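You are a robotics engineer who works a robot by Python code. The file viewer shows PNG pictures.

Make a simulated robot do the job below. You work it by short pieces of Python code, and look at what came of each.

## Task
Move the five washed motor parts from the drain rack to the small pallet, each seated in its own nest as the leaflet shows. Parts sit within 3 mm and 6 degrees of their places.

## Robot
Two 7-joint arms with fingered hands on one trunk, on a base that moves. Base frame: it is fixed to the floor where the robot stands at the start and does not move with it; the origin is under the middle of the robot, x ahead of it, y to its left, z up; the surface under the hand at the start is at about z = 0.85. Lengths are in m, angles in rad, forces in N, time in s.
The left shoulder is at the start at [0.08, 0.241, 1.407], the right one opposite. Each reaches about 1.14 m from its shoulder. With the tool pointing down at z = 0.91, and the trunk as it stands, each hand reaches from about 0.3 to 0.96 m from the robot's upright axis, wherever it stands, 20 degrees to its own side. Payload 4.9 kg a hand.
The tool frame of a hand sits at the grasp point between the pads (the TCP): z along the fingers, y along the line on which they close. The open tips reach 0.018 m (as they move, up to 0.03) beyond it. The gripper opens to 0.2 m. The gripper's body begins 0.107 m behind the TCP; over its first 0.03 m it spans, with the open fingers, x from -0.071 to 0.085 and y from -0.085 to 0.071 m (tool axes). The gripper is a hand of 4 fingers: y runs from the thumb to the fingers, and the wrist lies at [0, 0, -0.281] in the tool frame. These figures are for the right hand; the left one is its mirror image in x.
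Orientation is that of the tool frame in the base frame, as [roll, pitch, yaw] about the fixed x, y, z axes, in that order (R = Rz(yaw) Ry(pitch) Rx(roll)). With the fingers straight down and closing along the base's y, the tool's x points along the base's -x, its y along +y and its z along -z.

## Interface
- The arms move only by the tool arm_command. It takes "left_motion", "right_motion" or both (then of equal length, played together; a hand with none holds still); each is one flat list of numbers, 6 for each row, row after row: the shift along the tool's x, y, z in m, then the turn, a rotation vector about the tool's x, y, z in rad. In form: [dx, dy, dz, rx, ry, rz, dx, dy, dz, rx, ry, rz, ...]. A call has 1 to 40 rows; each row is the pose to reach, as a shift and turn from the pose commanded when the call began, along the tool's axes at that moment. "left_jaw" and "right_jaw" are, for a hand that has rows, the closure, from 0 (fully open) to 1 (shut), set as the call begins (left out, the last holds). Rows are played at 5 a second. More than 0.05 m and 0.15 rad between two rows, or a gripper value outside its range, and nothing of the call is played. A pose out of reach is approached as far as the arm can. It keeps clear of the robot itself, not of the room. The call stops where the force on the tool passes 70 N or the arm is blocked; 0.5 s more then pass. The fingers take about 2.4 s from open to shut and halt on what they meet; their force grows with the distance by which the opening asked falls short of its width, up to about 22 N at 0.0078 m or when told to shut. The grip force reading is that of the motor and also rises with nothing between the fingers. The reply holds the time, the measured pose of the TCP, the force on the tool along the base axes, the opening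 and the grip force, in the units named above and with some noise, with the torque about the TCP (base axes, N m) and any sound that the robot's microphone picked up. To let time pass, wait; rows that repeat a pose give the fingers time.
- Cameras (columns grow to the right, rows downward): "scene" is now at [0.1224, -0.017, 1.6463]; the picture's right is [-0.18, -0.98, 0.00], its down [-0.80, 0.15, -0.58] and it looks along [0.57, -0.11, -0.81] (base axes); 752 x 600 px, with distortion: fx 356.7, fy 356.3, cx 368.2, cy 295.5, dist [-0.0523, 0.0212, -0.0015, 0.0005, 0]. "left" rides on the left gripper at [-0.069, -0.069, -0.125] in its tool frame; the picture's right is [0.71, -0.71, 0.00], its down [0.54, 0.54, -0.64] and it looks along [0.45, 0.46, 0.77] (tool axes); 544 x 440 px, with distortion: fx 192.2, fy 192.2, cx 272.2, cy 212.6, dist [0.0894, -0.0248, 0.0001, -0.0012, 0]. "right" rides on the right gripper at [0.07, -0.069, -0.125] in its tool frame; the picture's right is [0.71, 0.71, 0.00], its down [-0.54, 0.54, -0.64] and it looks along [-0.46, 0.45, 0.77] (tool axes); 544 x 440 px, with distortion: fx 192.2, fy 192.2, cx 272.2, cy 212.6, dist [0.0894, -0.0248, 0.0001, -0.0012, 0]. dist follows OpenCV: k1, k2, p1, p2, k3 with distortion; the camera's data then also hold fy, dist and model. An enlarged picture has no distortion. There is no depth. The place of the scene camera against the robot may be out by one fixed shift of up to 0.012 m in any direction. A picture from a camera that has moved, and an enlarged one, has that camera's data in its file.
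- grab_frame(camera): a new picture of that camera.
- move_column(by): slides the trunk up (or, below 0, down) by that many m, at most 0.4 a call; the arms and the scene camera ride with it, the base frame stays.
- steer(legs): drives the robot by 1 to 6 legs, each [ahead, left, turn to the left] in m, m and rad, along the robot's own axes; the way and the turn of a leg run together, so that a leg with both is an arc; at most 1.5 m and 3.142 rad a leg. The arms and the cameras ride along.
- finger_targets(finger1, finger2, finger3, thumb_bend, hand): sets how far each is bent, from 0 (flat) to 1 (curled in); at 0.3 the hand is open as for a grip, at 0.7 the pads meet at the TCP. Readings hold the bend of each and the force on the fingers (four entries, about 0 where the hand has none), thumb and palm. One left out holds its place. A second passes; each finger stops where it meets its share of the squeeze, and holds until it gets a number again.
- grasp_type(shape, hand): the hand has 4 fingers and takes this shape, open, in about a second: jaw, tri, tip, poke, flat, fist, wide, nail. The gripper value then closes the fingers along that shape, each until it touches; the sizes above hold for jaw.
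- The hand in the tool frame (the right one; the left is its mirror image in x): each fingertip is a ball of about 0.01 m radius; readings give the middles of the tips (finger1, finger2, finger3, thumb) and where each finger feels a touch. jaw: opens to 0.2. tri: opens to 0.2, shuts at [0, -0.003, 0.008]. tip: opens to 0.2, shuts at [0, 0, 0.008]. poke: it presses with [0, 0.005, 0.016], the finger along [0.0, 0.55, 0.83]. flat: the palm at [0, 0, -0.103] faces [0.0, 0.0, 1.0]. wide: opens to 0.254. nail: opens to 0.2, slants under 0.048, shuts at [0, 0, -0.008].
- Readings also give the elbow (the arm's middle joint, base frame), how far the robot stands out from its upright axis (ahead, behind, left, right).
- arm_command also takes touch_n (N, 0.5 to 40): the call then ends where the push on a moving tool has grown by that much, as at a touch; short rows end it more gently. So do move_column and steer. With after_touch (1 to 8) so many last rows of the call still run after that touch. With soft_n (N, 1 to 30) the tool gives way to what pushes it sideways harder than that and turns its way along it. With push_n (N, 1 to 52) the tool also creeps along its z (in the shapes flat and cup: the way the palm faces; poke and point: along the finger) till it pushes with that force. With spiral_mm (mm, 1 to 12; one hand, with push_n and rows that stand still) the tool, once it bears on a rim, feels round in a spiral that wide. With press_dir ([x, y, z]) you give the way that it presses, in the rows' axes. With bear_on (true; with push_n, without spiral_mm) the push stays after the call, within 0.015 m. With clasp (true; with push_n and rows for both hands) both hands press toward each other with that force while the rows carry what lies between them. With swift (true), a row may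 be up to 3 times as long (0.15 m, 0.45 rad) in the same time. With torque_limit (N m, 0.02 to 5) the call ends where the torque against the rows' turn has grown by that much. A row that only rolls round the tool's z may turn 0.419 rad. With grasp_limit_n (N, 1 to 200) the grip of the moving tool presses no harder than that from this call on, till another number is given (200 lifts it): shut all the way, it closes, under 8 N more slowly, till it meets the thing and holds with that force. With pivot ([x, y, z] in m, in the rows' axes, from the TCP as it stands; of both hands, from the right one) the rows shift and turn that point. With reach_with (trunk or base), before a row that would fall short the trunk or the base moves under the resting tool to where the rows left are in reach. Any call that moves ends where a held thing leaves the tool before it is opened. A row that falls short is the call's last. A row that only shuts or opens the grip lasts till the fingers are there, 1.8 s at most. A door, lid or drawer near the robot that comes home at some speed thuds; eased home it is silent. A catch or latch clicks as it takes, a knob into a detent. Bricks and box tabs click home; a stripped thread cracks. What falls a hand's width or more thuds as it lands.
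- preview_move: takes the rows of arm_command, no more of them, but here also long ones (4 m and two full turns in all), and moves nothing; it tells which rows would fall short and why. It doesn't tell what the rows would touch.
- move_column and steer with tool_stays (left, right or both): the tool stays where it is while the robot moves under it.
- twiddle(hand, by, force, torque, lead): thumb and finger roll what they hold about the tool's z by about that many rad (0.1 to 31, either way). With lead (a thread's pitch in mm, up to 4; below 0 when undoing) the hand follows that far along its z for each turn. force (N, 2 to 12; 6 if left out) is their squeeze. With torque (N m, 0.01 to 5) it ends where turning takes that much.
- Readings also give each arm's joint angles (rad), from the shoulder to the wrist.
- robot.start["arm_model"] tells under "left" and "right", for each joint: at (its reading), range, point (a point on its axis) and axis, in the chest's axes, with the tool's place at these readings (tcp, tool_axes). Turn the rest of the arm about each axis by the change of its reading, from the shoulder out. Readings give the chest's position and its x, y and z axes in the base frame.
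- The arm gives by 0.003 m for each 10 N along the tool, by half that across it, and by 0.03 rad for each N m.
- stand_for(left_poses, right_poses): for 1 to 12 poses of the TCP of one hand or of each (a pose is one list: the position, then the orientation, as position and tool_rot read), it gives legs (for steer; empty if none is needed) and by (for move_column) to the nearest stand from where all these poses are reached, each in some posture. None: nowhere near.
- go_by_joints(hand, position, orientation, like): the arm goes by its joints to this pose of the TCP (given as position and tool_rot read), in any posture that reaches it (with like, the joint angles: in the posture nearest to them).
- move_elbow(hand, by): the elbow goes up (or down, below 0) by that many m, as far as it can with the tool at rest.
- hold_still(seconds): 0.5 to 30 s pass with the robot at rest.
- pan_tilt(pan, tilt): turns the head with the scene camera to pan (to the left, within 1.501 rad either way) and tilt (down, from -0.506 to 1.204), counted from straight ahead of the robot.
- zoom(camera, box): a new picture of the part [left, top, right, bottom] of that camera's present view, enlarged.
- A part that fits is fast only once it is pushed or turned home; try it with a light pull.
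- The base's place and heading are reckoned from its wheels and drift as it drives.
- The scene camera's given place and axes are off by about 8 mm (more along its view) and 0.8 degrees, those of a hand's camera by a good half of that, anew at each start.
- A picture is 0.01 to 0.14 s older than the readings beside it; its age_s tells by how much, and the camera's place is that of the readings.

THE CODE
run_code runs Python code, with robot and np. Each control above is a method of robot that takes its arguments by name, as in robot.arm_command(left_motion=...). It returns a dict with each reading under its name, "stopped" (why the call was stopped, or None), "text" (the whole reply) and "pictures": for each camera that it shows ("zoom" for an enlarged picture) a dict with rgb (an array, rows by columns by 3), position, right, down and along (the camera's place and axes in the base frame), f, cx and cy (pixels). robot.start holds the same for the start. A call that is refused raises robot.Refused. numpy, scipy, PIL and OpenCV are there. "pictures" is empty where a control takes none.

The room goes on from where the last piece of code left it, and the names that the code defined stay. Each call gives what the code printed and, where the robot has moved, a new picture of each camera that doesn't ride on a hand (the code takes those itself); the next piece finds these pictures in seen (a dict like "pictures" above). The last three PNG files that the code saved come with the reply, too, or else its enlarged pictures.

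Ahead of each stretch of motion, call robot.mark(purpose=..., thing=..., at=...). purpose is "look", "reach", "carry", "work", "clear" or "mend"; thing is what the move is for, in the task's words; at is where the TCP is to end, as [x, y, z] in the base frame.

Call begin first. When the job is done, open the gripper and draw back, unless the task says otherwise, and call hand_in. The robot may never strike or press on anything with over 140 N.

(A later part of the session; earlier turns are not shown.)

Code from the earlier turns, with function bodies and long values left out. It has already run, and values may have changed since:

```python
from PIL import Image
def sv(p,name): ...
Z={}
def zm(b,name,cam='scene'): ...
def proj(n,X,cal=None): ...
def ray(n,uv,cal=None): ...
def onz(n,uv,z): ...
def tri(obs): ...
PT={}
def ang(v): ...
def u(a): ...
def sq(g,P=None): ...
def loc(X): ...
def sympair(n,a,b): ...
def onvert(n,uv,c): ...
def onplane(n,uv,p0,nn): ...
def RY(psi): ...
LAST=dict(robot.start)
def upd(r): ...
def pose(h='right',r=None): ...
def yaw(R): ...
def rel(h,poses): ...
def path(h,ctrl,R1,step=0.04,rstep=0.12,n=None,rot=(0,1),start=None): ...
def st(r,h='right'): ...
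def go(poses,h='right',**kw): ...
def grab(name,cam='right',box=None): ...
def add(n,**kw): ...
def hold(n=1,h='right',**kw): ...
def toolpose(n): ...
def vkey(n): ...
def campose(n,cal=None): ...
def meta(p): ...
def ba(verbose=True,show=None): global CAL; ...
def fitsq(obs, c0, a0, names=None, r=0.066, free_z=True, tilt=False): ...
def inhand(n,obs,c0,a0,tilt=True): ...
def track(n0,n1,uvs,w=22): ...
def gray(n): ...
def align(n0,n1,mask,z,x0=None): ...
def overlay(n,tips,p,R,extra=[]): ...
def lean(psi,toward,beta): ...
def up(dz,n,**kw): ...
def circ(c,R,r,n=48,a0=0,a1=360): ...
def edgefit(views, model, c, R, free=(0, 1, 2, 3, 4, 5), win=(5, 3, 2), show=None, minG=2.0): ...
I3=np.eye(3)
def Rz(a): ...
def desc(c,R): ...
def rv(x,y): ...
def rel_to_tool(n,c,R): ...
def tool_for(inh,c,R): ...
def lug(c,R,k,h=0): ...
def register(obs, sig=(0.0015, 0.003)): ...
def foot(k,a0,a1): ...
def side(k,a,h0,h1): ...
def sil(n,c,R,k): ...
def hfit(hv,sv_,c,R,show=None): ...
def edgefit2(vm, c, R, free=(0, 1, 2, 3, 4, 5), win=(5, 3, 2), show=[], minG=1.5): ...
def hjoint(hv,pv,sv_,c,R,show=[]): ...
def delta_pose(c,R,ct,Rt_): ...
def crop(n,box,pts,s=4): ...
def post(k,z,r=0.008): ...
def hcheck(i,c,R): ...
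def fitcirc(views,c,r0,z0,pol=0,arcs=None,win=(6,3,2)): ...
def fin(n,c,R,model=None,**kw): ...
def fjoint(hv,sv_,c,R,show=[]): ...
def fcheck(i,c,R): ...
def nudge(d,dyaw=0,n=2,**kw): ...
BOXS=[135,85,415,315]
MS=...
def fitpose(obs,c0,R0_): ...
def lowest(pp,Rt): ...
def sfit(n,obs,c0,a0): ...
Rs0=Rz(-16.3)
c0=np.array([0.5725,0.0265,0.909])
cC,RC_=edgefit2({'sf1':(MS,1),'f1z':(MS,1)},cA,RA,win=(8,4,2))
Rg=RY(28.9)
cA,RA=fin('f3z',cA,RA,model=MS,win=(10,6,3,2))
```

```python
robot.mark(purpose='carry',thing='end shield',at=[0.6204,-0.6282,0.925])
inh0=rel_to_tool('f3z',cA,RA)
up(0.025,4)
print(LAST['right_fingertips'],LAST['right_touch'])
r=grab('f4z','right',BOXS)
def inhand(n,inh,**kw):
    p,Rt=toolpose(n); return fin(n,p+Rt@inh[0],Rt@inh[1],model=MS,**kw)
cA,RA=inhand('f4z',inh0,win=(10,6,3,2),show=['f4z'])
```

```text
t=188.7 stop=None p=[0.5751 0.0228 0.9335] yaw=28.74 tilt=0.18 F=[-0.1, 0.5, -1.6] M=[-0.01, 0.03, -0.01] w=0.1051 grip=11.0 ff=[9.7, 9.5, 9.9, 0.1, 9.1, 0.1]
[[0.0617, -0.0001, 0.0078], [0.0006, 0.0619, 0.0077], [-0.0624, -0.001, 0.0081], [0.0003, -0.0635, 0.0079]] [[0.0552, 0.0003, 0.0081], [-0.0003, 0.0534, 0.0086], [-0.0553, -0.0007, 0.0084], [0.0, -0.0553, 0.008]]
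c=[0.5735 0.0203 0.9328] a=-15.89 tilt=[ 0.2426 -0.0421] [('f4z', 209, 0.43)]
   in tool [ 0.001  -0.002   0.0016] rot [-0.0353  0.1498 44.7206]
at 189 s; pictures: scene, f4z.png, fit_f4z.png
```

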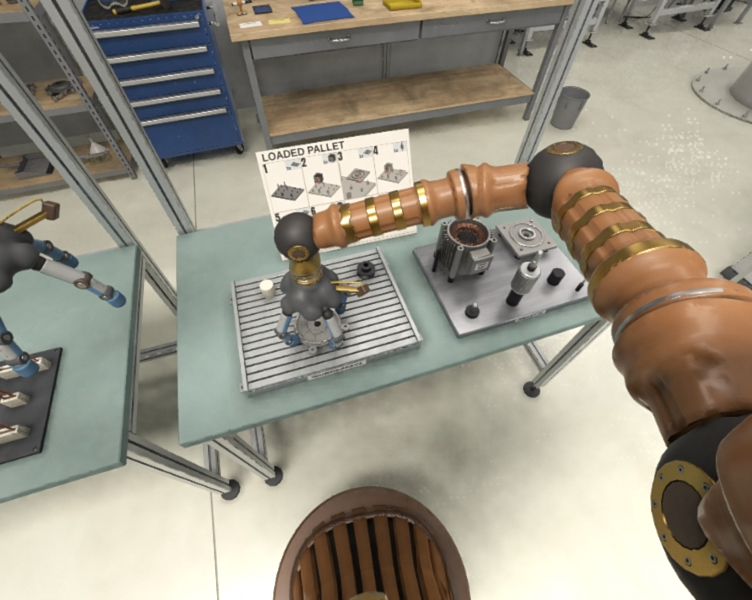

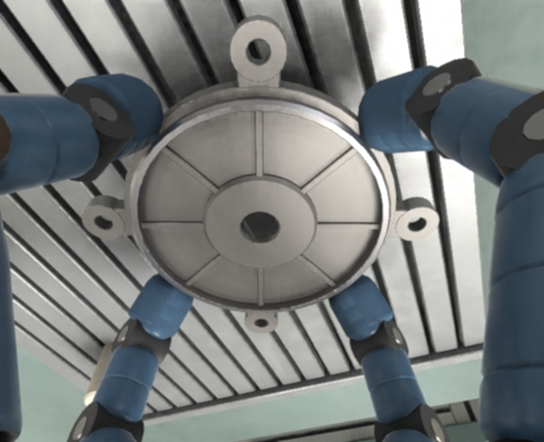

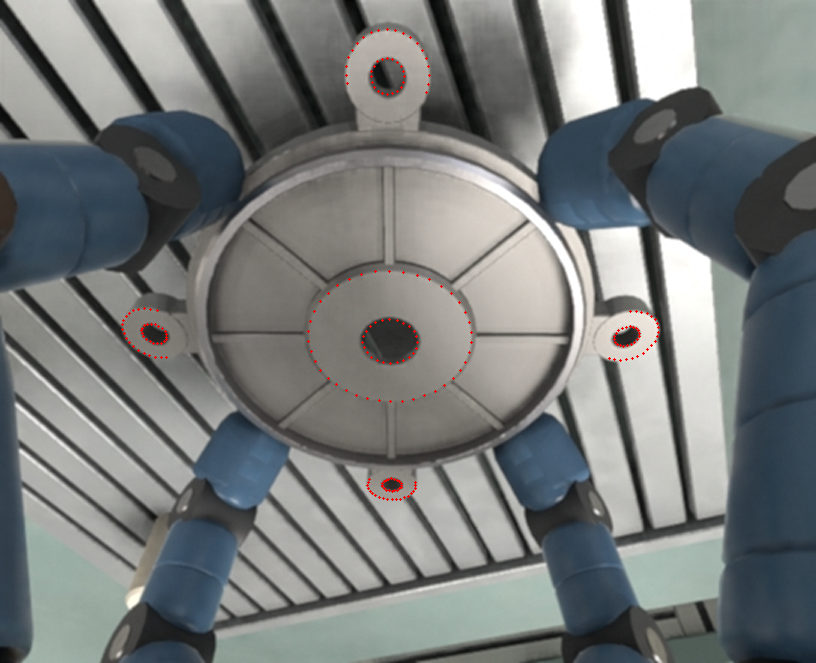

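```python
inh=rel_to_tool('f4z',cA,RA)
Rt_s=Rz(-38.1)
pt,Rt=tool_for(inh,np.array([0.6204,-0.6282,0.952]),Rt_s); print(pt,yaw(Rt))
P=path('right',[[0.575,0.015,1.03],[0.585,-0.25,1.125],[pt[0],pt[1]-0.015,1.135],[pt[0],pt[1],1.04],pt],Rt,step=0.045,rot=(0.05,0.8))
print(len(P))
for q,Rq in P: print(np.round(q,3), round(float(np.linalg.norm(q[:2]-[0.579,-0.4887])),3))
print(robot.preview_move(right_motion=rel('right',P))['text'])
```

```text
[ 0.6212 -0.6261  0.9536] 6.620584330647061
26
[0.575 0.022 0.94 ] 0.511
[0.575 0.02  0.954] 0.508
[0.575 0.014 0.973] 0.502
[0.576 0.001 0.996] 0.49
[ 0.576 -0.02   1.022] 0.468
[ 0.578 -0.052  1.046] 0.437
[ 0.579 -0.09   1.067] 0.398
[ 0.581 -0.131  1.082] 0.358
[ 0.582 -0.172  1.095] 0.316
[ 0.585 -0.214  1.105] 0.274
[ 0.588 -0.257  1.113] 0.232
[ 0.591 -0.3    1.119] 0.189
[ 0.594 -0.343  1.124] 0.147
[ 0.598 -0.386  1.127] 0.105
[ 0.602 -0.429  1.129] 0.064
[ 0.606 -0.472  1.13 ] 0.031
[ 0.61  -0.515  1.13 ] 0.041
[ 0.614 -0.558  1.127] 0.078
[ 0.618 -0.601  1.119] 0.119
[ 0.621 -0.634  1.094] 0.151
[ 0.621 -0.63   1.054] 0.147
[ 0.621 -0.627  1.021] 0.145
[ 0.621 -0.627  0.994] 0.144
[ 0.621 -0.626  0.974] 0.144
[ 0.621 -0.626  0.96 ] 0.144
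[ 0.621 -0.626  0.954] 0.144
every row is in reach
right fingertips at the last pose, as now bent (base frame): [[0.559, -0.634, 0.944], [0.614, -0.566, 0.944], [0.683, -0.62, 0.945], [0.628, -0.689, 0.944]]
at 189 s; pictures: scene
```

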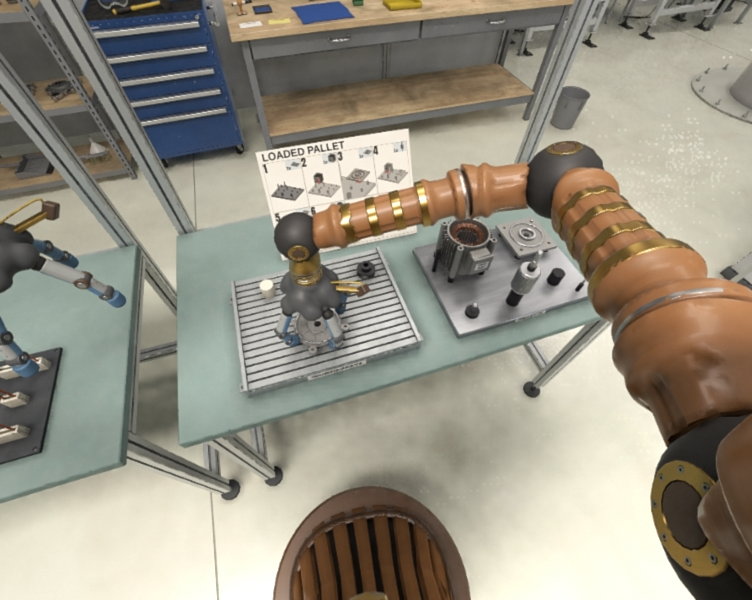

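```python
r=go(P)
print(LAST['right_fingertips'],LAST['right_touch'])
r=grab('f5z','right',BOXS); r=grab('f5p','right',[225,55,305,135]); r=grab('sf5','scene',[510,215,620,303])
cA,RA=inhand('f5z',inh,win=(10,6,3,2))
```

```text
t=195.1 stop=None p=[ 0.6217 -0.6267  0.952 ] yaw=6.74 tilt=0.03 F=[-0.3, 0.3, -1.1] M=[0.01, 0.0, 0.01] w=0.1051 grip=11.3 ff=[8.7, 9.8, 9.9, 0.0, 9.1, 0.0]
[[0.0617, -0.0001, 0.0078], [0.0006, 0.0619, 0.0077], [-0.0624, -0.001, 0.0081], [0.0003, -0.0635, 0.0079]] [[0.0547, -0.0003, 0.0083], [-0.0001, 0.0539, 0.0083], [-0.0557, -0.0003, 0.0079], [-0.0005, -0.0554, 0.008]]
c=[ 0.6197 -0.6287  0.9507] a=-38.19 tilt=[ 0.2251 -0.0625] [('f5z', 202, 0.28)]
   in tool [ 0.0007 -0.002   0.0018] rot [-0.2263  0.1493 44.7976]
at 195 s; pictures: scene, f5z.png, f5p.png, sf5.png
```

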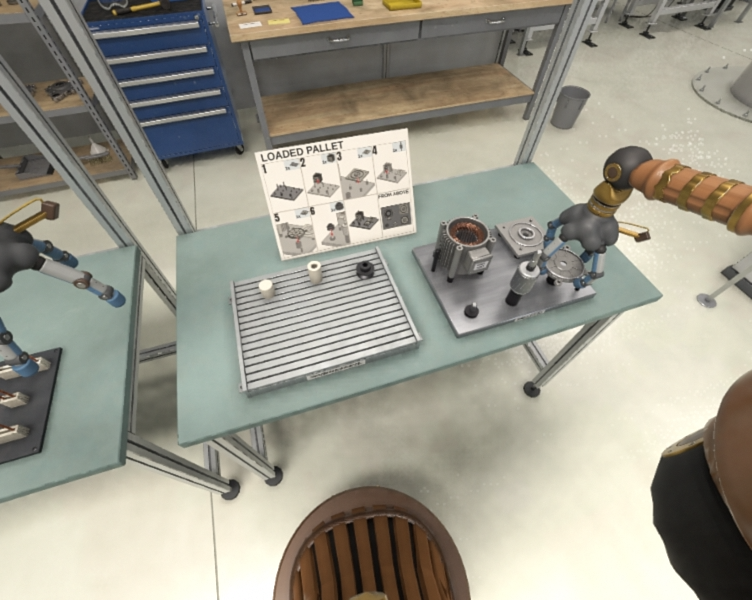

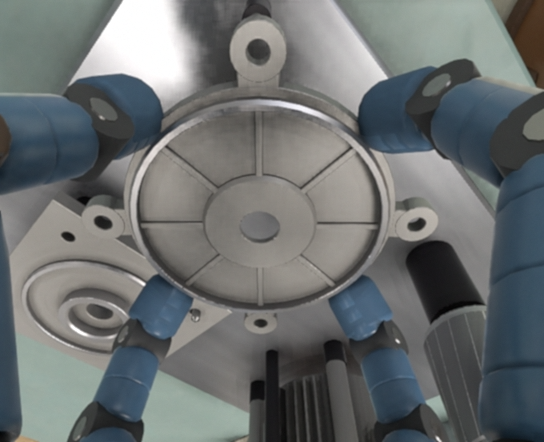

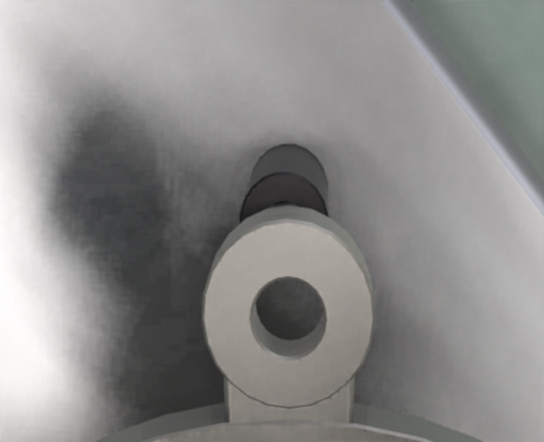

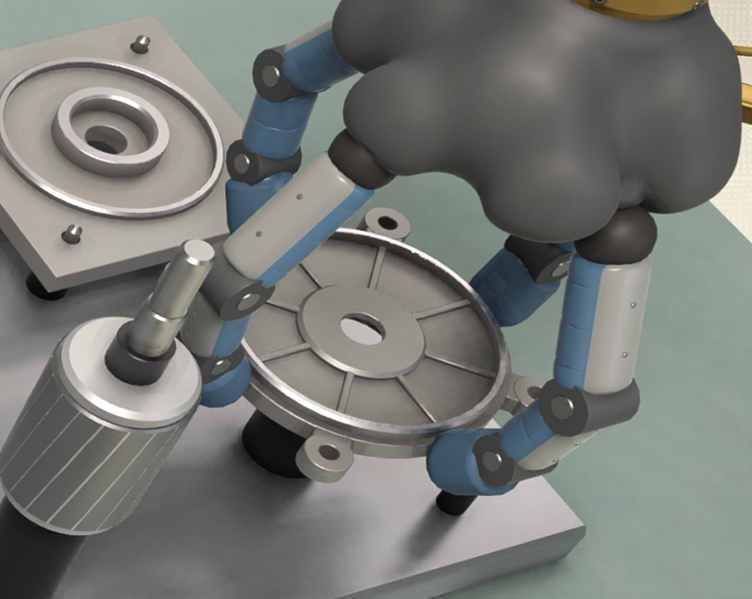

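```python
pin=PT['ShPin']; post=PT['ShPost']
print('lug3',lug(cA,RA,3),'lug3 bottom',lug(cA,RA,3,0.008),'pin',pin,'post',post,'c',cA)
pts=[(circ(np.r_[pin[:2],0.8765],I3,0.0058,40)[0],(255,0,0)),(circ(np.r_[pin[:2],0.907],I3,0.0058,40)[0],(0,255,0)),(np.array([pin]),(255,255,0)),(circ(lug(cA,RA,3),I3,0.0034,30)[0],(0,0,255)),(circ(lug(cA,RA,3),I3,0.0085,40)[0],(0,0,255))]
Image.fromarray(crop('f5p',[170,110,410,420],pts,s=3)).save('a.png')
cB,RB=edgefit2({'sf5':(MS,1)},cA,RA,win=(10,6,3,2))
cC,RC_=edgefit2({'sf5':(MS,1),'f5z':(MS,1)},cA,RA,win=(8,4,2))
pts=[(circ(np.r_[pin[:2],0.8765],I3,0.0058,30)[0],(255,0,0)),(circ(np.r_[post[:2],0.8765],I3,0.0172,60)[0],(255,0,0)),(np.concatenate([cA+m[0]@RA.T for m in MS]),(0,0,255))]
Image.fromarray(crop('sf5',[220,190,580,540],pts,s=3)).save('b.png')
```

```text
lug3 [ 0.5789 -0.6806  0.9504] lug3 bottom [ 0.5789 -0.6806  0.9424] pin [ 0.5801 -0.6808  0.9252] post [ 0.6204 -0.6282  0.9187] c [ 0.6197 -0.6287  0.9507]
c=[ 0.6201 -0.626   0.9518] a=-38.09 tilt=[ 0.1259 -0.2033] [('sf5', 160, 0.45)]
c=[ 0.6203 -0.628   0.9499] a=-38.26 tilt=[ 0.1705 -0.118 ] [('sf5', 111, 0.93), ('f5z', 181, 0.49)]
at 195 s; pictures: a.png, b.png
```

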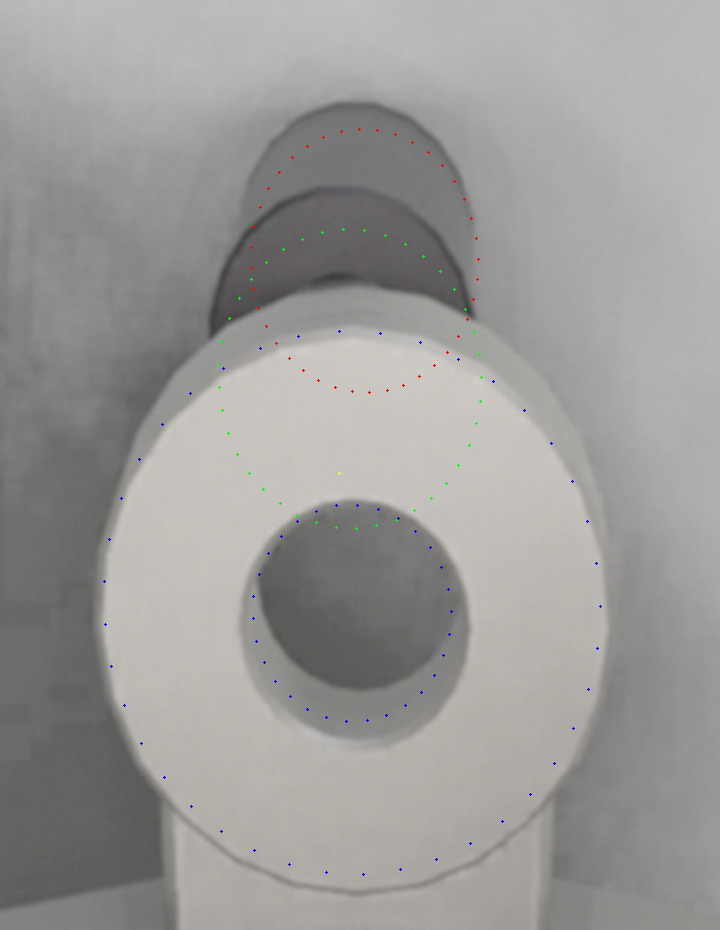

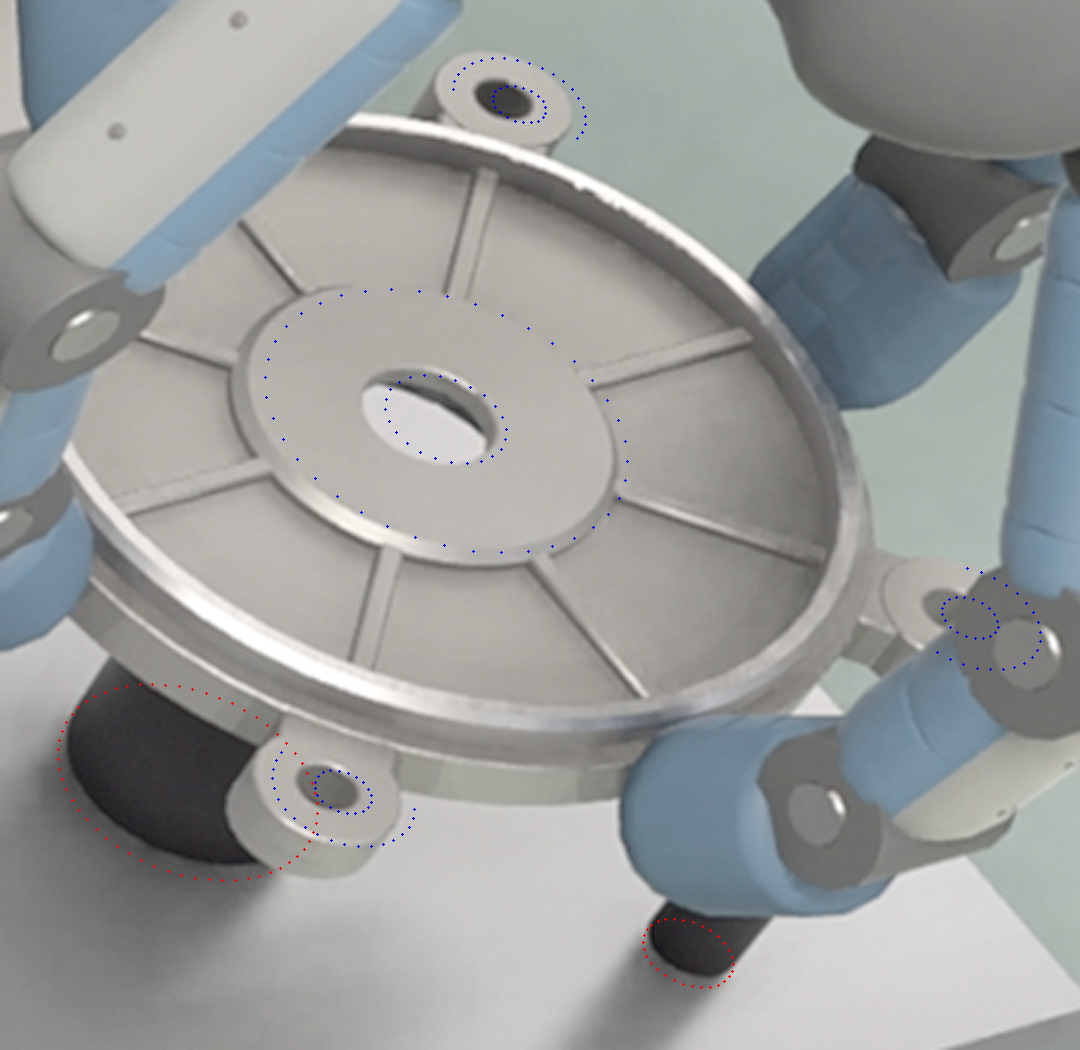

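```python
p,Rr=pose()
go(path('right',[p+[0.0003,-0.0019,-0.014]],Rr,n=3))
r=grab('f6z','right',BOXS); r=grab('f6p','right',[225,65,305,145]); r=grab('sf6','scene',[510,215,620,303])
cA,RA=inhand('f6z',inh,win=(10,6,3,2))
cB,RB=edgefit2({'sf6':(MS,1)},cA,RA,win=(10,6,3,2))
print('lug3',lug(cA,RA,3))
pin2=pin+0.0015*u(231.9)
pts=[(circ(np.r_[pin2[:2],0.8765],I3,0.0058,40)[0],(255,0,0)),(circ(np.r_[pin2[:2],0.907],I3,0.0058,40)[0],(0,255,0)),(np.array([pin2]),(255,255,0)),(circ(lug(cA,RA,3),I3,0.0034,30)[0],(0,0,255)),(circ(lug(cA,RA,3),I3,0.0085,40)[0],(0,0,255))]
Image.fromarray(crop('f6p',[170,90,410,400],pts,s=3)).save('a.png')
```

```text
t=196.1 stop=None p=[ 0.6221 -0.6279  0.937 ] yaw=6.57 tilt=0.07 F=[0.8, 0.1, -2.2] M=[0.01, 0.02, 0.02] w=0.1051 grip=11.4 ff=[8.7, 9.8, 9.8, 0.0, 9.1, 0.0]
c=[ 0.6206 -0.6317  0.937 ] a=-38.24 tilt=[ 0.206  -0.0689] [('f6z', 212, 0.32)]
   in tool [ 0.0008 -0.002   0.0018] rot [-0.1637  0.0536 44.8711]
c=[ 0.6229 -0.6318  0.9336] a=-38.04 tilt=[-0.1375 -0.299 ] [('sf6', 158, 0.43)]
lug3 [ 0.5798 -0.6836  0.9367]
at 196 s; pictures: scene, f6p.png, sf6.png, a.png
```

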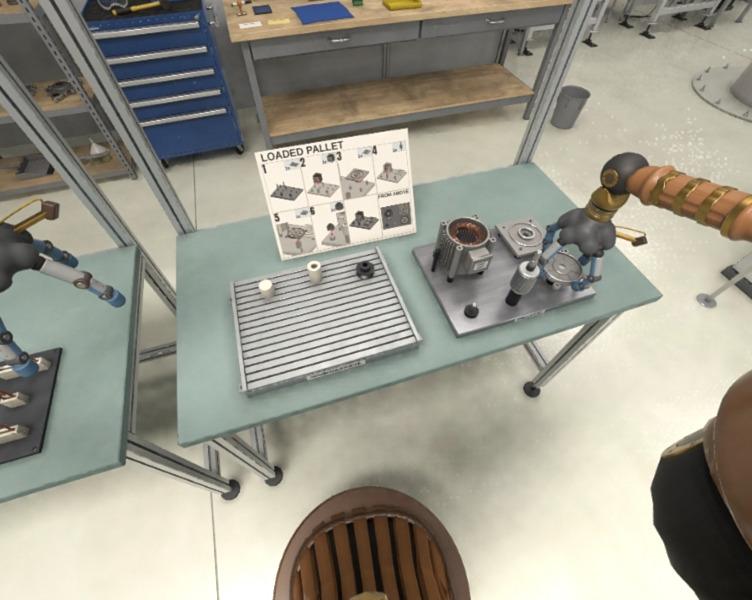

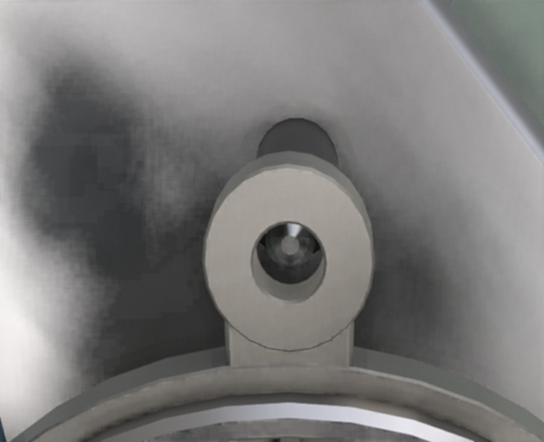

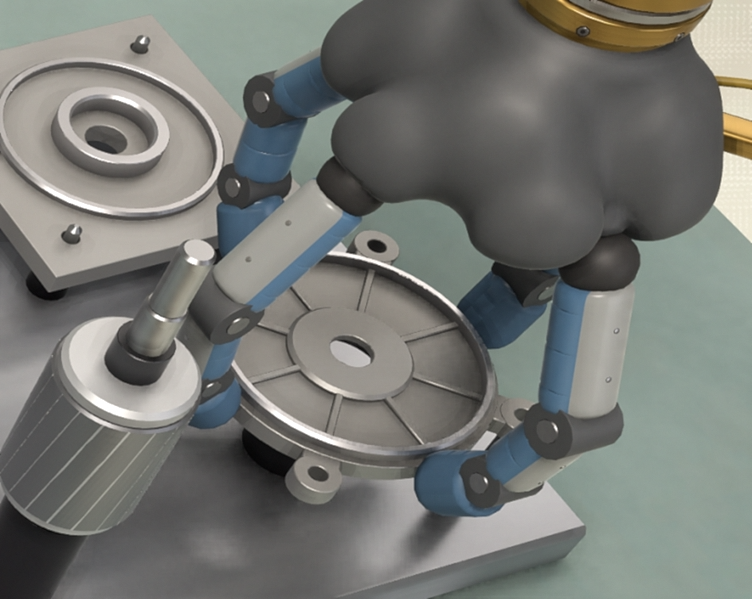

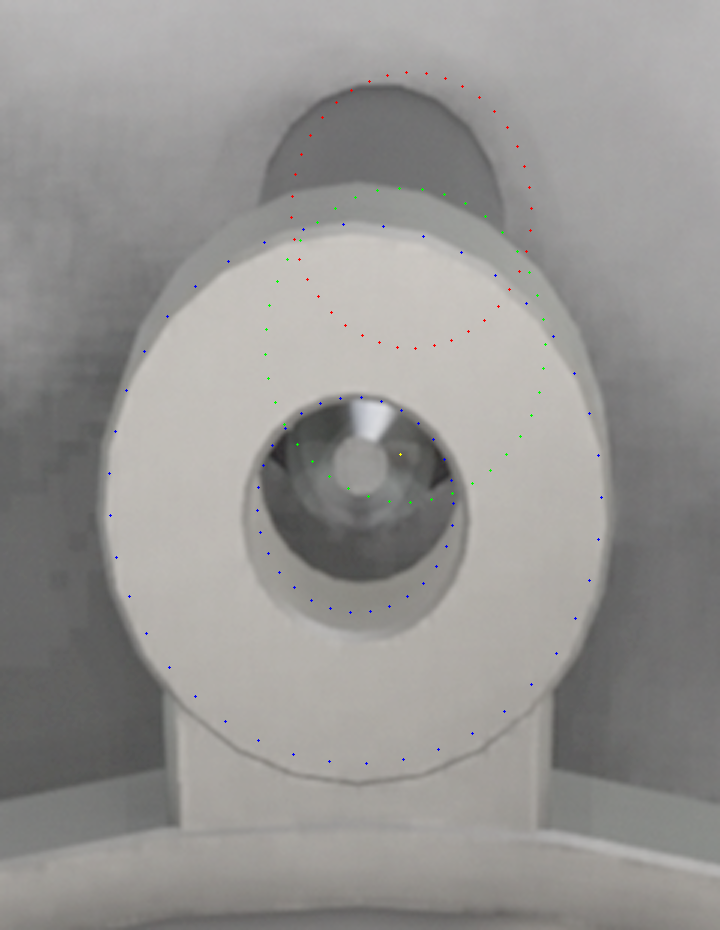

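```python
p,Rr=pose()
go(path('right',[p+0.0004*u(51.9)+[0,0,-0.027]],Rr,n=7),touch_n=6)
print(LAST['right_fingertips'],LAST['right_touch'])
r=grab('f7z','right',BOXS); r=grab('f7p','right',[225,65,305,145]); r=grab('sf7','scene',[510,215,620,303])
cA,RA=inhand('f7z',inh,win=(10,6,3,2))
cB,RB=edgefit2({'sf7':(MS,1)},cA,RA,win=(10,6,3,2))
```

```text
t=197.9 stop=stopped in row 7 (right hand): the force on the tool changed by as much as was asked; the commanded pose now lies on the row's line, as far along as the tool got p=[ 0.6219 -0.6296  0.9205] yaw=6.62 tilt=0.03 F=[-0.4, -0.5, -1.3] M=[0.02, 0.01, 0.0] w=0.1051 grip=11.0 ff=[9.0, 10.0, 10.3, 0.0, 9.2, 0.0]
[[0.0617, -0.0001, 0.0078], [0.0006, 0.0619, 0.0077], [-0.0624, -0.001, 0.0081], [0.0003, -0.0635, 0.0079]] [[0.0548, 0.0, 0.0085], [0.0, 0.0543, 0.0081], [-0.0552, -0.0005, 0.0083], [-0.0003, -0.0551, 0.008]]
c=[ 0.6202 -0.6299  0.9202] a=-38.30 tilt=[ 0.1658 -0.1201] [('f7z', 213, 0.26)]
   in tool [ 0.0008 -0.002   0.0016] rot [-0.1187 -0.0033 44.9218]
c=[ 0.623  -0.6319  0.9165] a=-38.05 tilt=[-0.1094 -0.4534] [('sf7', 164, 0.52)]
at 198 s; pictures: scene, f7z.png, f7p.png, sf7.png
```

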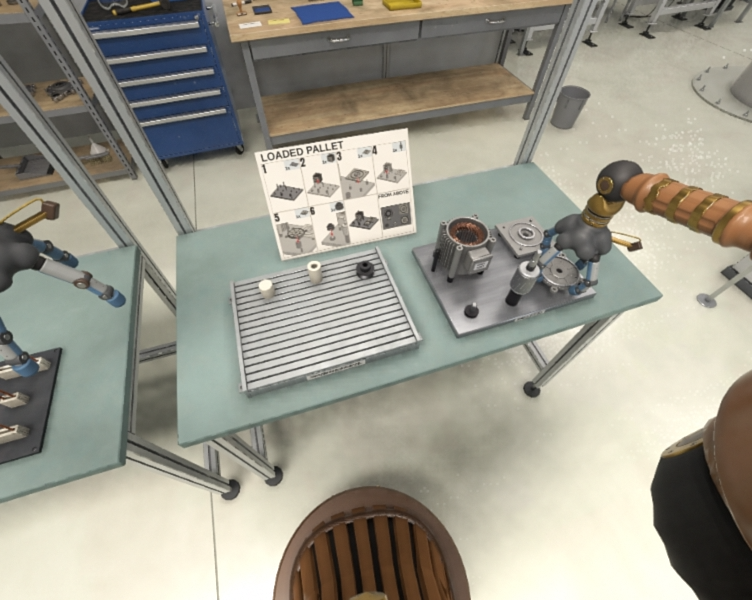

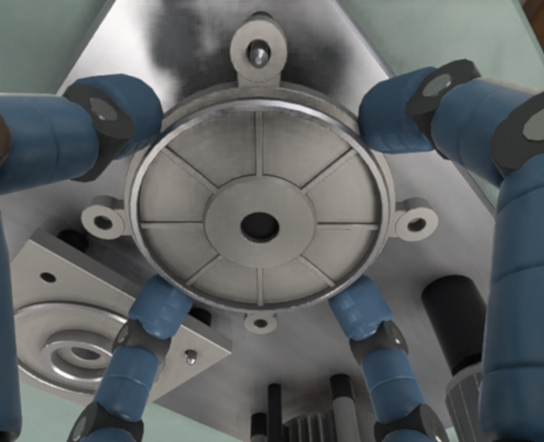

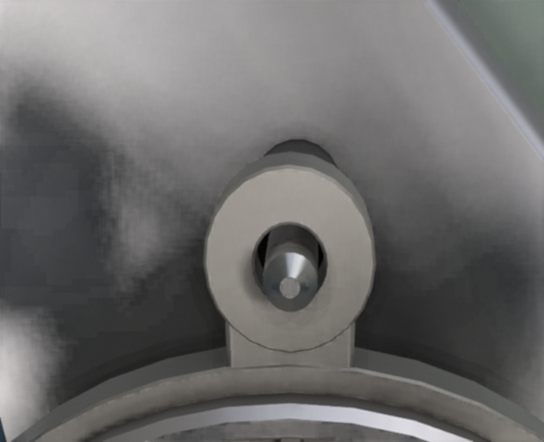

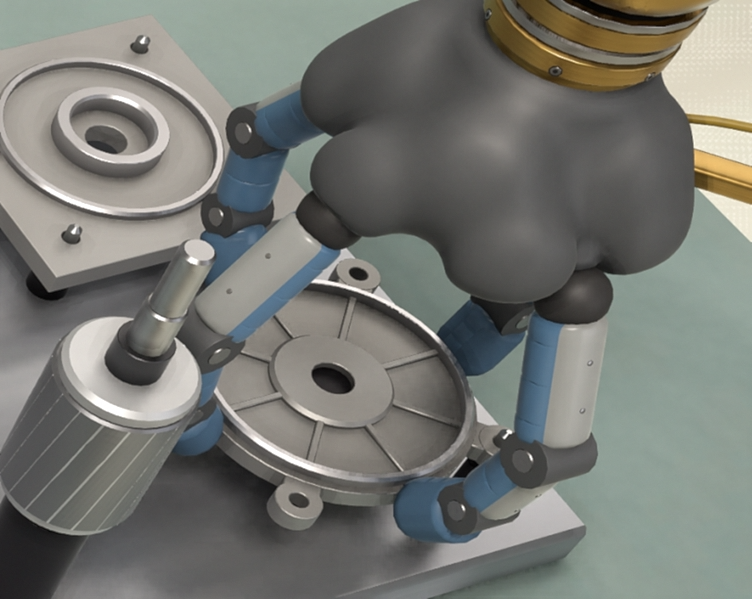

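```python
robot.mark(purpose='clear',thing='end shield',at=[0.622,-0.6296,1.0])
hold(1,right_jaw=0.38,grasp_limit_n=200)
up(0.08,5)
r=grab('f8','right'); r=grab('f8z','right',[190,60,350,220]); r=grab('sf8','scene',[510,215,620,303])
cA,RA=edgefit2({'f8z':(MS,1)},cA,RA,win=(10,6,3,2))
cB,RB=edgefit2({'sf8':(MS,1)},cA,RA,win=(10,6,3,2))
```

```text
t=199.1 stop=None p=[ 0.6211 -0.6284  0.9196] yaw=6.62 tilt=0.07 F=[-0.1, 0.0, 0.1] M=[-0.03, 0.0, 0.02] w=0.1232 grip=0.0 ff=[0.1, 0.0, 0.1, 0.0, 0.1, 0.1]
t=200.5 stop=None p=[ 0.6202 -0.6289  0.9995] yaw=6.62 tilt=0.07 F=[-0.2, 0.8, 0.1] M=[0.02, -0.01, 0.0] w=0.1236 grip=0.1 ff=[0.0, 0.1, 0.0, 0.0, 0.0, 0.0]
c=[ 0.6203 -0.6287  0.9196] a=-38.11 tilt=[ 0.3364 -0.2998] [('f8z', 207, 0.44)]
c=[ 0.6162 -0.6232  0.9261] a=-38.24 tilt=[0.4008 0.1193] [('sf8', 184, 0.51)]
at 200 s; pictures: scene, f8.png, f8z.png, sf8.png
```

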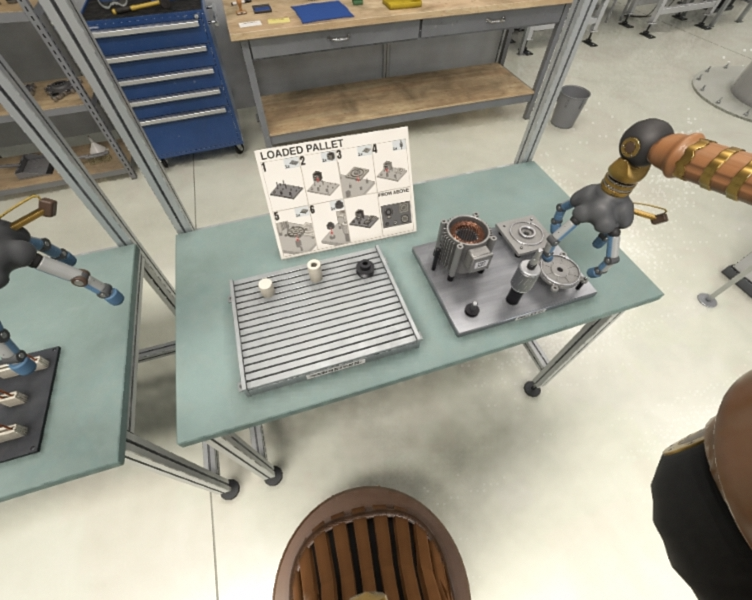

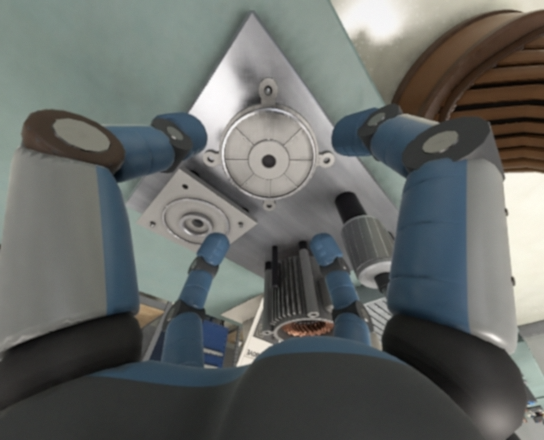

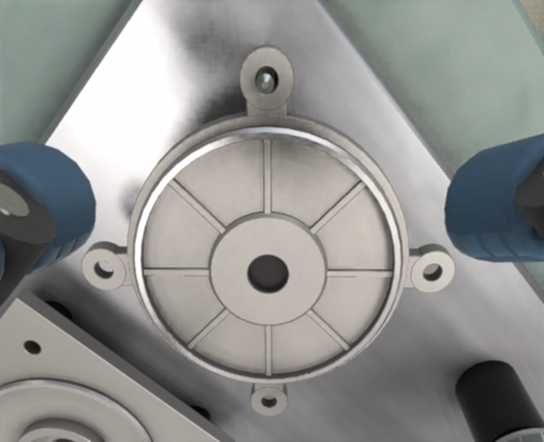

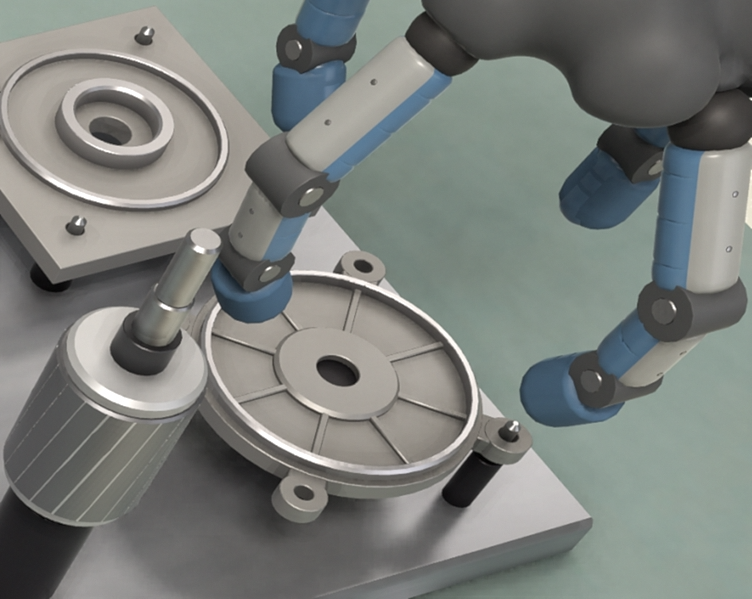

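```python
r=grab('lf1','scene',[265,165,420,262]); r=grab('pu0','scene',[342,249,390,287]); r=grab('pp0','scene',[448,291,496,329])
```

```text
at 200 s; pictures: lf1.png, pu0.png, pp0.png
```

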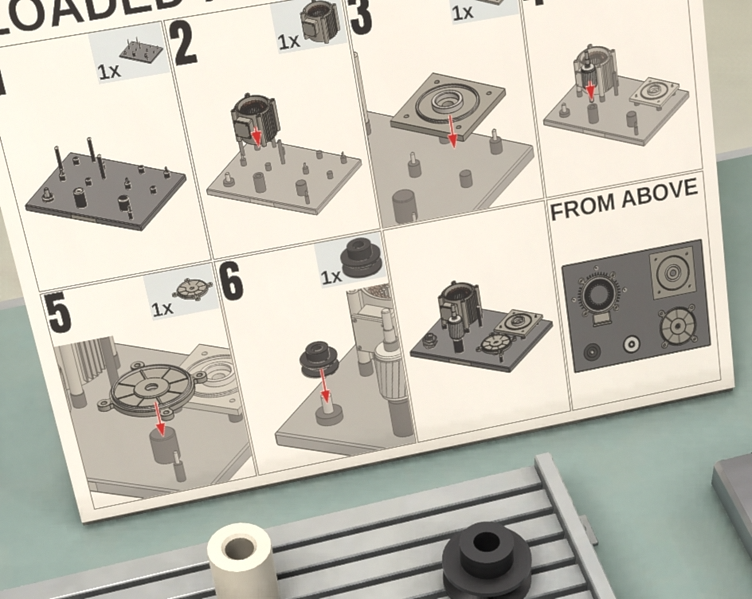

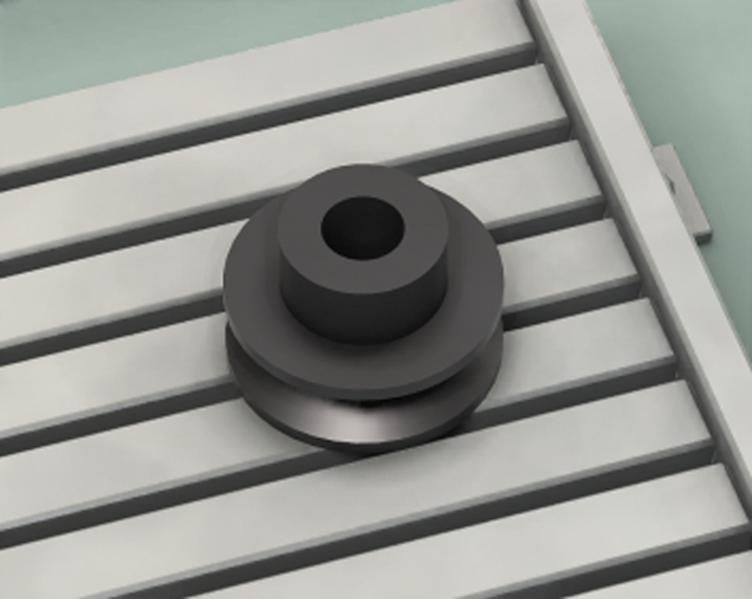

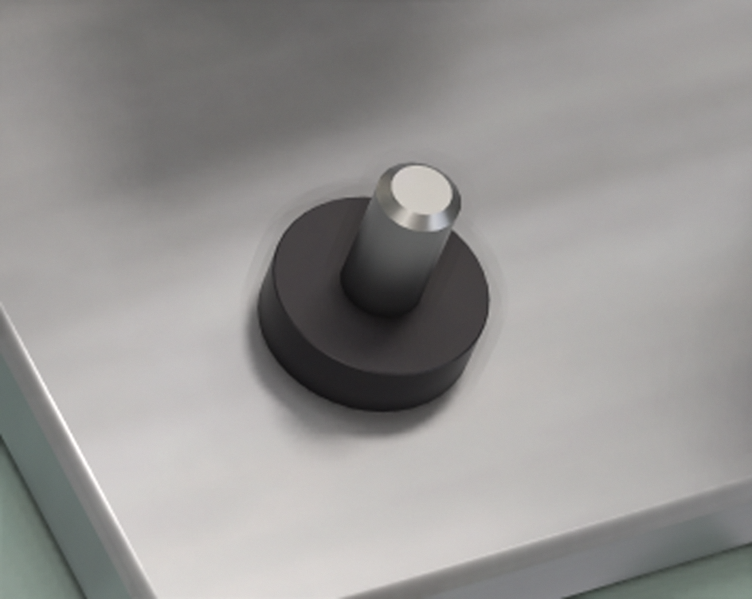

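```python
for z in (0.9273,0.930): print(onz('pu0',(363,228),z))
Xp=onz('pu0',(363,228),0.929); d=np.linalg.norm(Xp-campose('pu0')[0]); s=d/Z['pu0']['f']; print('mm/px',s*1000)
print('hub r',85*s,'disc r',140*s,'bore r',41*s)
for name,r0,z0,arcs in [('hubtop',0.0135,0,None),('bore',0.0065,0,None),('disc top',0.022,-0.012,(-120,120)),('low disc top',0.022,-0.026,(-60,60)),('low disc bot',0.022,-0.029,(-40,40))]:
    print(name,fitcirc(['pu0'],Xp,r0,z0,arcs=arcs,win=(6,3)))
Xn=onz('pp0',(422,190),0.917); print('pin',Xn); s=np.linalg.norm(Xn-campose('pp0')[0])/Z['pp0']['f']
print(onvert('pp0',(381,283),Xn), onvert('pp0',(367,318),Xn))
for name,r0,z0,arcs in [('tip',0.0042,0,None),('chamf',0.006,-0.002,(-90,90)),('pad top',0.016,-0.025,(-120,120)),('pad bot',0.016,-0.037,(-70,70))]:
    print(name,fitcirc(['pp0'],Xn,r0,z0,arcs=arcs,win=(10,6,3)))
p,Rr=pose()
P=path('right',[[p[0],p[1]-0.005,1.135],[0.66,-0.42,1.135],[0.735,-0.124,1.09],[0.735,-0.124,0.965]],RY(-45),step=0.045,rot=(0.15,0.9))
for q,Rq in P: print(np.round(q,3), round(float(np.linalg.norm(q[:2]-[0.579,-0.4887])),3), round(yaw(Rq)))
print(robot.preview_move(right_motion=rel('right',P+[(np.array([0.735,-0.124,0.91]),RY(-45)),(np.array([0.6,-0.25,1.02]),RY(-55)),(np.array([0.5657,-0.3693,0.96]),RY(-55)),(np.array([0.5657,-0.3693,0.9]),RY(-55))]))['text'])
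print(LAST['right_joint angles'],LAST["right joints allow a turn about the tool's z of"])
```

```text
[ 0.7345 -0.1243  0.9273]
[ 0.7322 -0.1239  0.93  ]
mm/px 0.1757007621963919
hub r 0.014934564786693312 disc r 0.024598106707494866 bore r 0.007203731250052068
hubtop (array([0.0149, 0.    ]), np.float64(0.34836375167199557))
bore (array([0.0073, 0.    ]), np.float64(0.2767967065584912))
disc top (array([ 0.0171, -0.0172]), np.float64(1.7971331005565552))
low disc top (array([ 0.0208, -0.025 ]), np.float64(0.245344802021939))
low disc bot (array([ 0.0209, -0.0278]), np.float64(0.24110399671450297))
pin [ 0.5654 -0.3698  0.917 ]
(np.float64(0.8891706562889942), np.float64(0.0001285744716685454)) (np.float64(0.8784766479076006), np.float64(3.5693317679668946e-05))
tip (array([ 0.0049, -0.    ]), np.float64(0.5014140671794941))
chamf (array([ 0.0069, -0.0019]), np.float64(0.3121098203440501))
pad top (array([ 0.018 , -0.0281]), np.float64(0.9591354552685407))
pad bot (array([ 0.0168, -0.0299]), np.float64(0.343991823407248))
[ 0.62  -0.629  1.007] 0.146 7
[ 0.62  -0.629  1.024] 0.146 7
[ 0.621 -0.626  1.05 ] 0.144 7
[ 0.623 -0.617  1.082] 0.135 7
[ 0.628 -0.592  1.116] 0.114 5
[ 0.635 -0.552  1.133] 0.085 2
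[ 0.644 -0.509  1.135] 0.068 -2
[ 0.652 -0.466  1.133] 0.077 -7
[ 0.662 -0.423  1.13 ] 0.106 -12
[ 0.671 -0.38   1.126] 0.143 -17
[ 0.681 -0.337  1.122] 0.183 -22
[ 0.692 -0.295  1.116] 0.224 -28
[ 0.702 -0.253  1.109] 0.266 -33
[ 0.713 -0.212  1.097] 0.308 -37
[ 0.722 -0.174  1.076] 0.346 -41
[ 0.73  -0.145  1.045] 0.375 -44
[ 0.733 -0.131  1.015] 0.39 -45
[ 0.735 -0.126  0.99 ] 0.395 -45
[ 0.735 -0.124  0.973] 0.397 -45
[ 0.735 -0.124  0.965] 0.397 -45
every row is in reach
right fingertips at the last pose, as now bent (base frame): [[0.526, -0.309, 0.892], [0.625, -0.327, 0.892], [0.608, -0.427, 0.892], [0.508, -0.41, 0.892]]
[1.363, 1.485, -1.772, 1.55, 1.485, -1.363, -1.482] [4.538, -1.396]
at 200 s; pictures: scene
```

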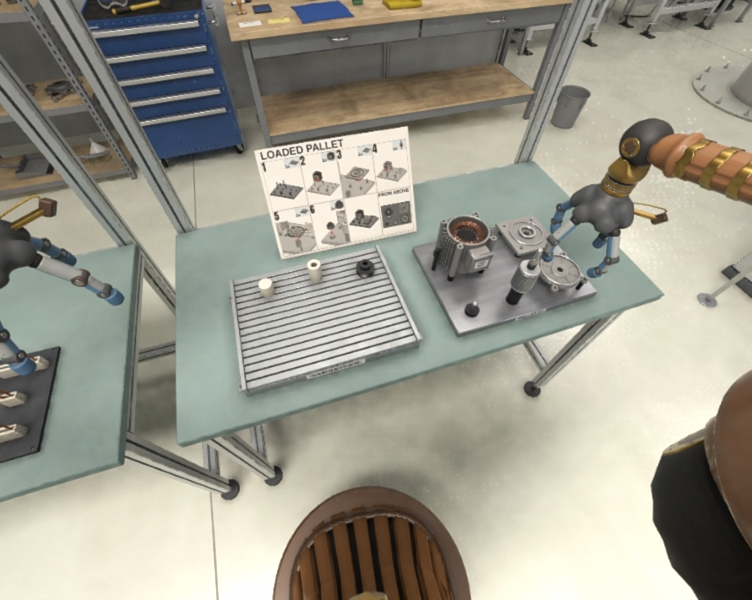

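```python
robot.mark(purpose='reach',thing='pulley',at=[0.734,-0.124,0.912])
P=path('right',[[p[0],p[1]-0.005,1.135],[0.66,-0.42,1.135],[0.734,-0.124,1.09],[0.734,-0.124,0.965]],RY(-45),step=0.045,rot=(0.15,0.9))
go(P,right_jaw=0.58)
r=grab('p1','right'); r=grab('p1z','right',[220,130,320,230]); r=grab('sp1','scene',[318,225,414,301])
```

```text
t=205.6 stop=None p=[ 0.7345 -0.1233  0.9671] yaw=-44.90 tilt=0.16 F=[-0.3, 0.4, -0.6] M=[-0.01, -0.02, -0.03] w=0.0844 grip=0.1 ff=[0.0, 0.0, 0.1, 0.0, 0.0, 0.0]
at 206 s; pictures: scene, p1.png, p1z.png, sp1.png
```

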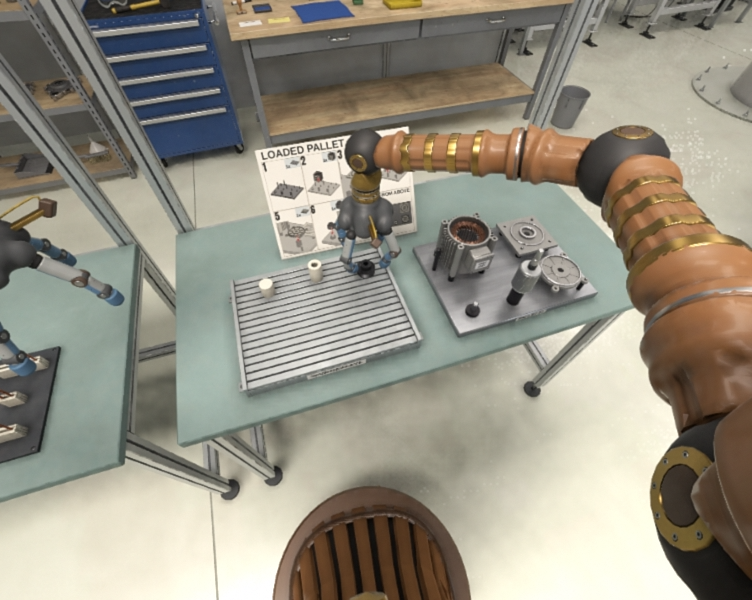

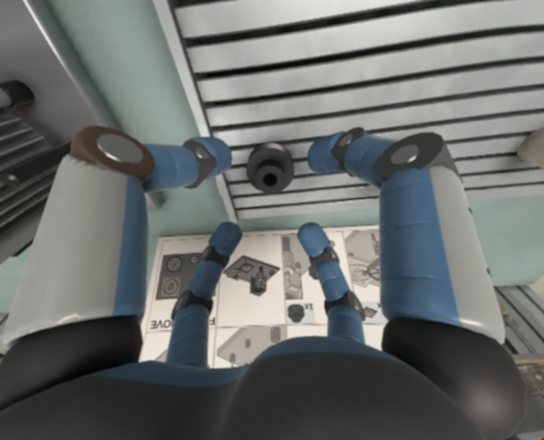

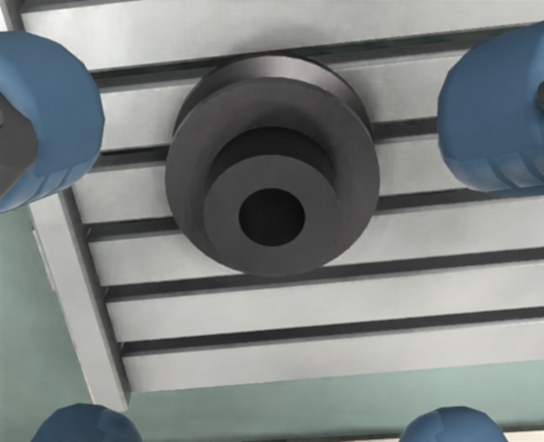

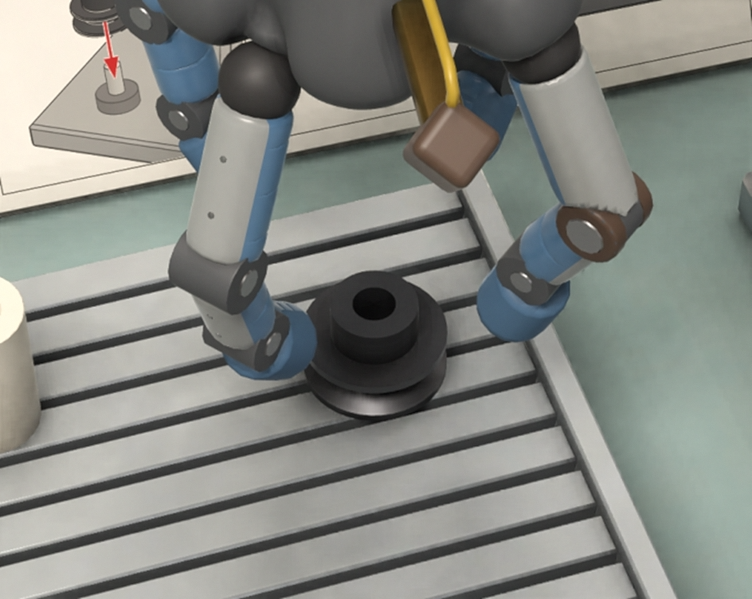

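```python
def arcs_for(n,c,r,z,a0,a1,N=40,pol=0):
    a=ang(campose(n)[0]-c); P,T=circ(np.array([0,0,z]),I3,r,N,a+a0,a+a1); return (P,T,pol)
X,e=tri({'p1z':(272,216),'sp1':(374,303),'pu0':(363,228)}); print(X,e)
for z in (0.927,0.930,0.933): print(z,onz('p1z',(272,216),z),onz('sp1',(374,303),z))
Xh=onz('p1z',(272,216),0.930)
for name,r0,z0,arcs in [('hubtop',0.0149,0,None),('bore',0.0073,0,None),('disc top',0.025,-0.014,(-130,130)),('low disc top',0.025,-0.030,(-45,45)),('low disc bot',0.025,-0.033,(-40,40))]:
    print(name,fitcirc(['p1z'],Xh,r0,z0,arcs=arcs,win=(4,2)),fitcirc(['pu0'],onz('pu0',(363,228),0.93),r0,z0,arcs=arcs,win=(6,3)))
print('rim',[onz('p1z',uv,0.901) for uv in [(62,192),(127,408)]],[onz('sp1',uv,0.901) for uv in [(470,200),(640,560)]])
pts=[(circ(Xh+[0,0,z],I3,r,60)[0],col) for r,z,col in [(0.0149,0,(255,0,0)),(0.025,-0.014,(0,255,0)),(0.025,-0.016,(255,255,0)),(0.025,-0.031,(0,255,255)),(0.025,-0.033,(255,0,255))]]
Image.fromarray(crop('p1z',[150,30,400,290],pts,s=3)).save('a.png')
Xs=onz('pu0',(363,228),0.93)
pts=[(circ(Xs+[0,0,z],I3,r,60)[0],col) for r,z,col in [(0.0149,0,(255,0,0)),(0.025,-0.014,(0,255,0)),(0.025,-0.016,(255,255,0)),(0.025,-0.031,(0,255,255)),(0.025,-0.033,(255,0,255))]]
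Image.fromarray(crop('pu0',[200,150,530,480],pts,s=3)).save('b.png')
```

```text
[ 0.7337 -0.1241  0.9283] 0.00012204815462792591
0.927 [ 0.7344 -0.1242  0.927 ] [ 0.7349 -0.1243  0.927 ]
0.93 [ 0.7326 -0.1242  0.93  ] [ 0.7324 -0.1238  0.93  ]
0.933 [ 0.7309 -0.1242  0.933 ] [ 0.7299 -0.1234  0.933 ]
hubtop (array([0.0149, 0.0011]), np.float64(0.5740193352047277)) (array([0.0149, 0.    ]), np.float64(0.2855667067952401))
bore (array([0.0072, 0.0006]), np.float64(0.4431560870540615)) (array([0.0073, 0.    ]), np.float64(0.2729268966770253))
disc top (array([ 0.0248, -0.0147]), np.float64(0.5401720520910388)) (array([ 0.0249, -0.0138]), np.float64(0.42902218863136016))
low disc top (array([ 0.0238, -0.0327]), np.float64(0.6524016418611747)) (array([ 0.025 , -0.0288]), np.float64(0.23951101344490133))
low disc bot (array([ 0.0299, -0.016 ]), np.float64(1.0003853894581756)) (array([ 0.0239, -0.0335]), np.float64(0.7268174454129807))
rim [array([ 0.7433, -0.1767,  0.901 ]), array([ 0.8166, -0.1681,  0.901 ])] [array([ 0.7982, -0.1711,  0.901 ]), array([ 0.6322, -0.1935,  0.901 ])]
at 206 s; pictures: a.png, b.png
```

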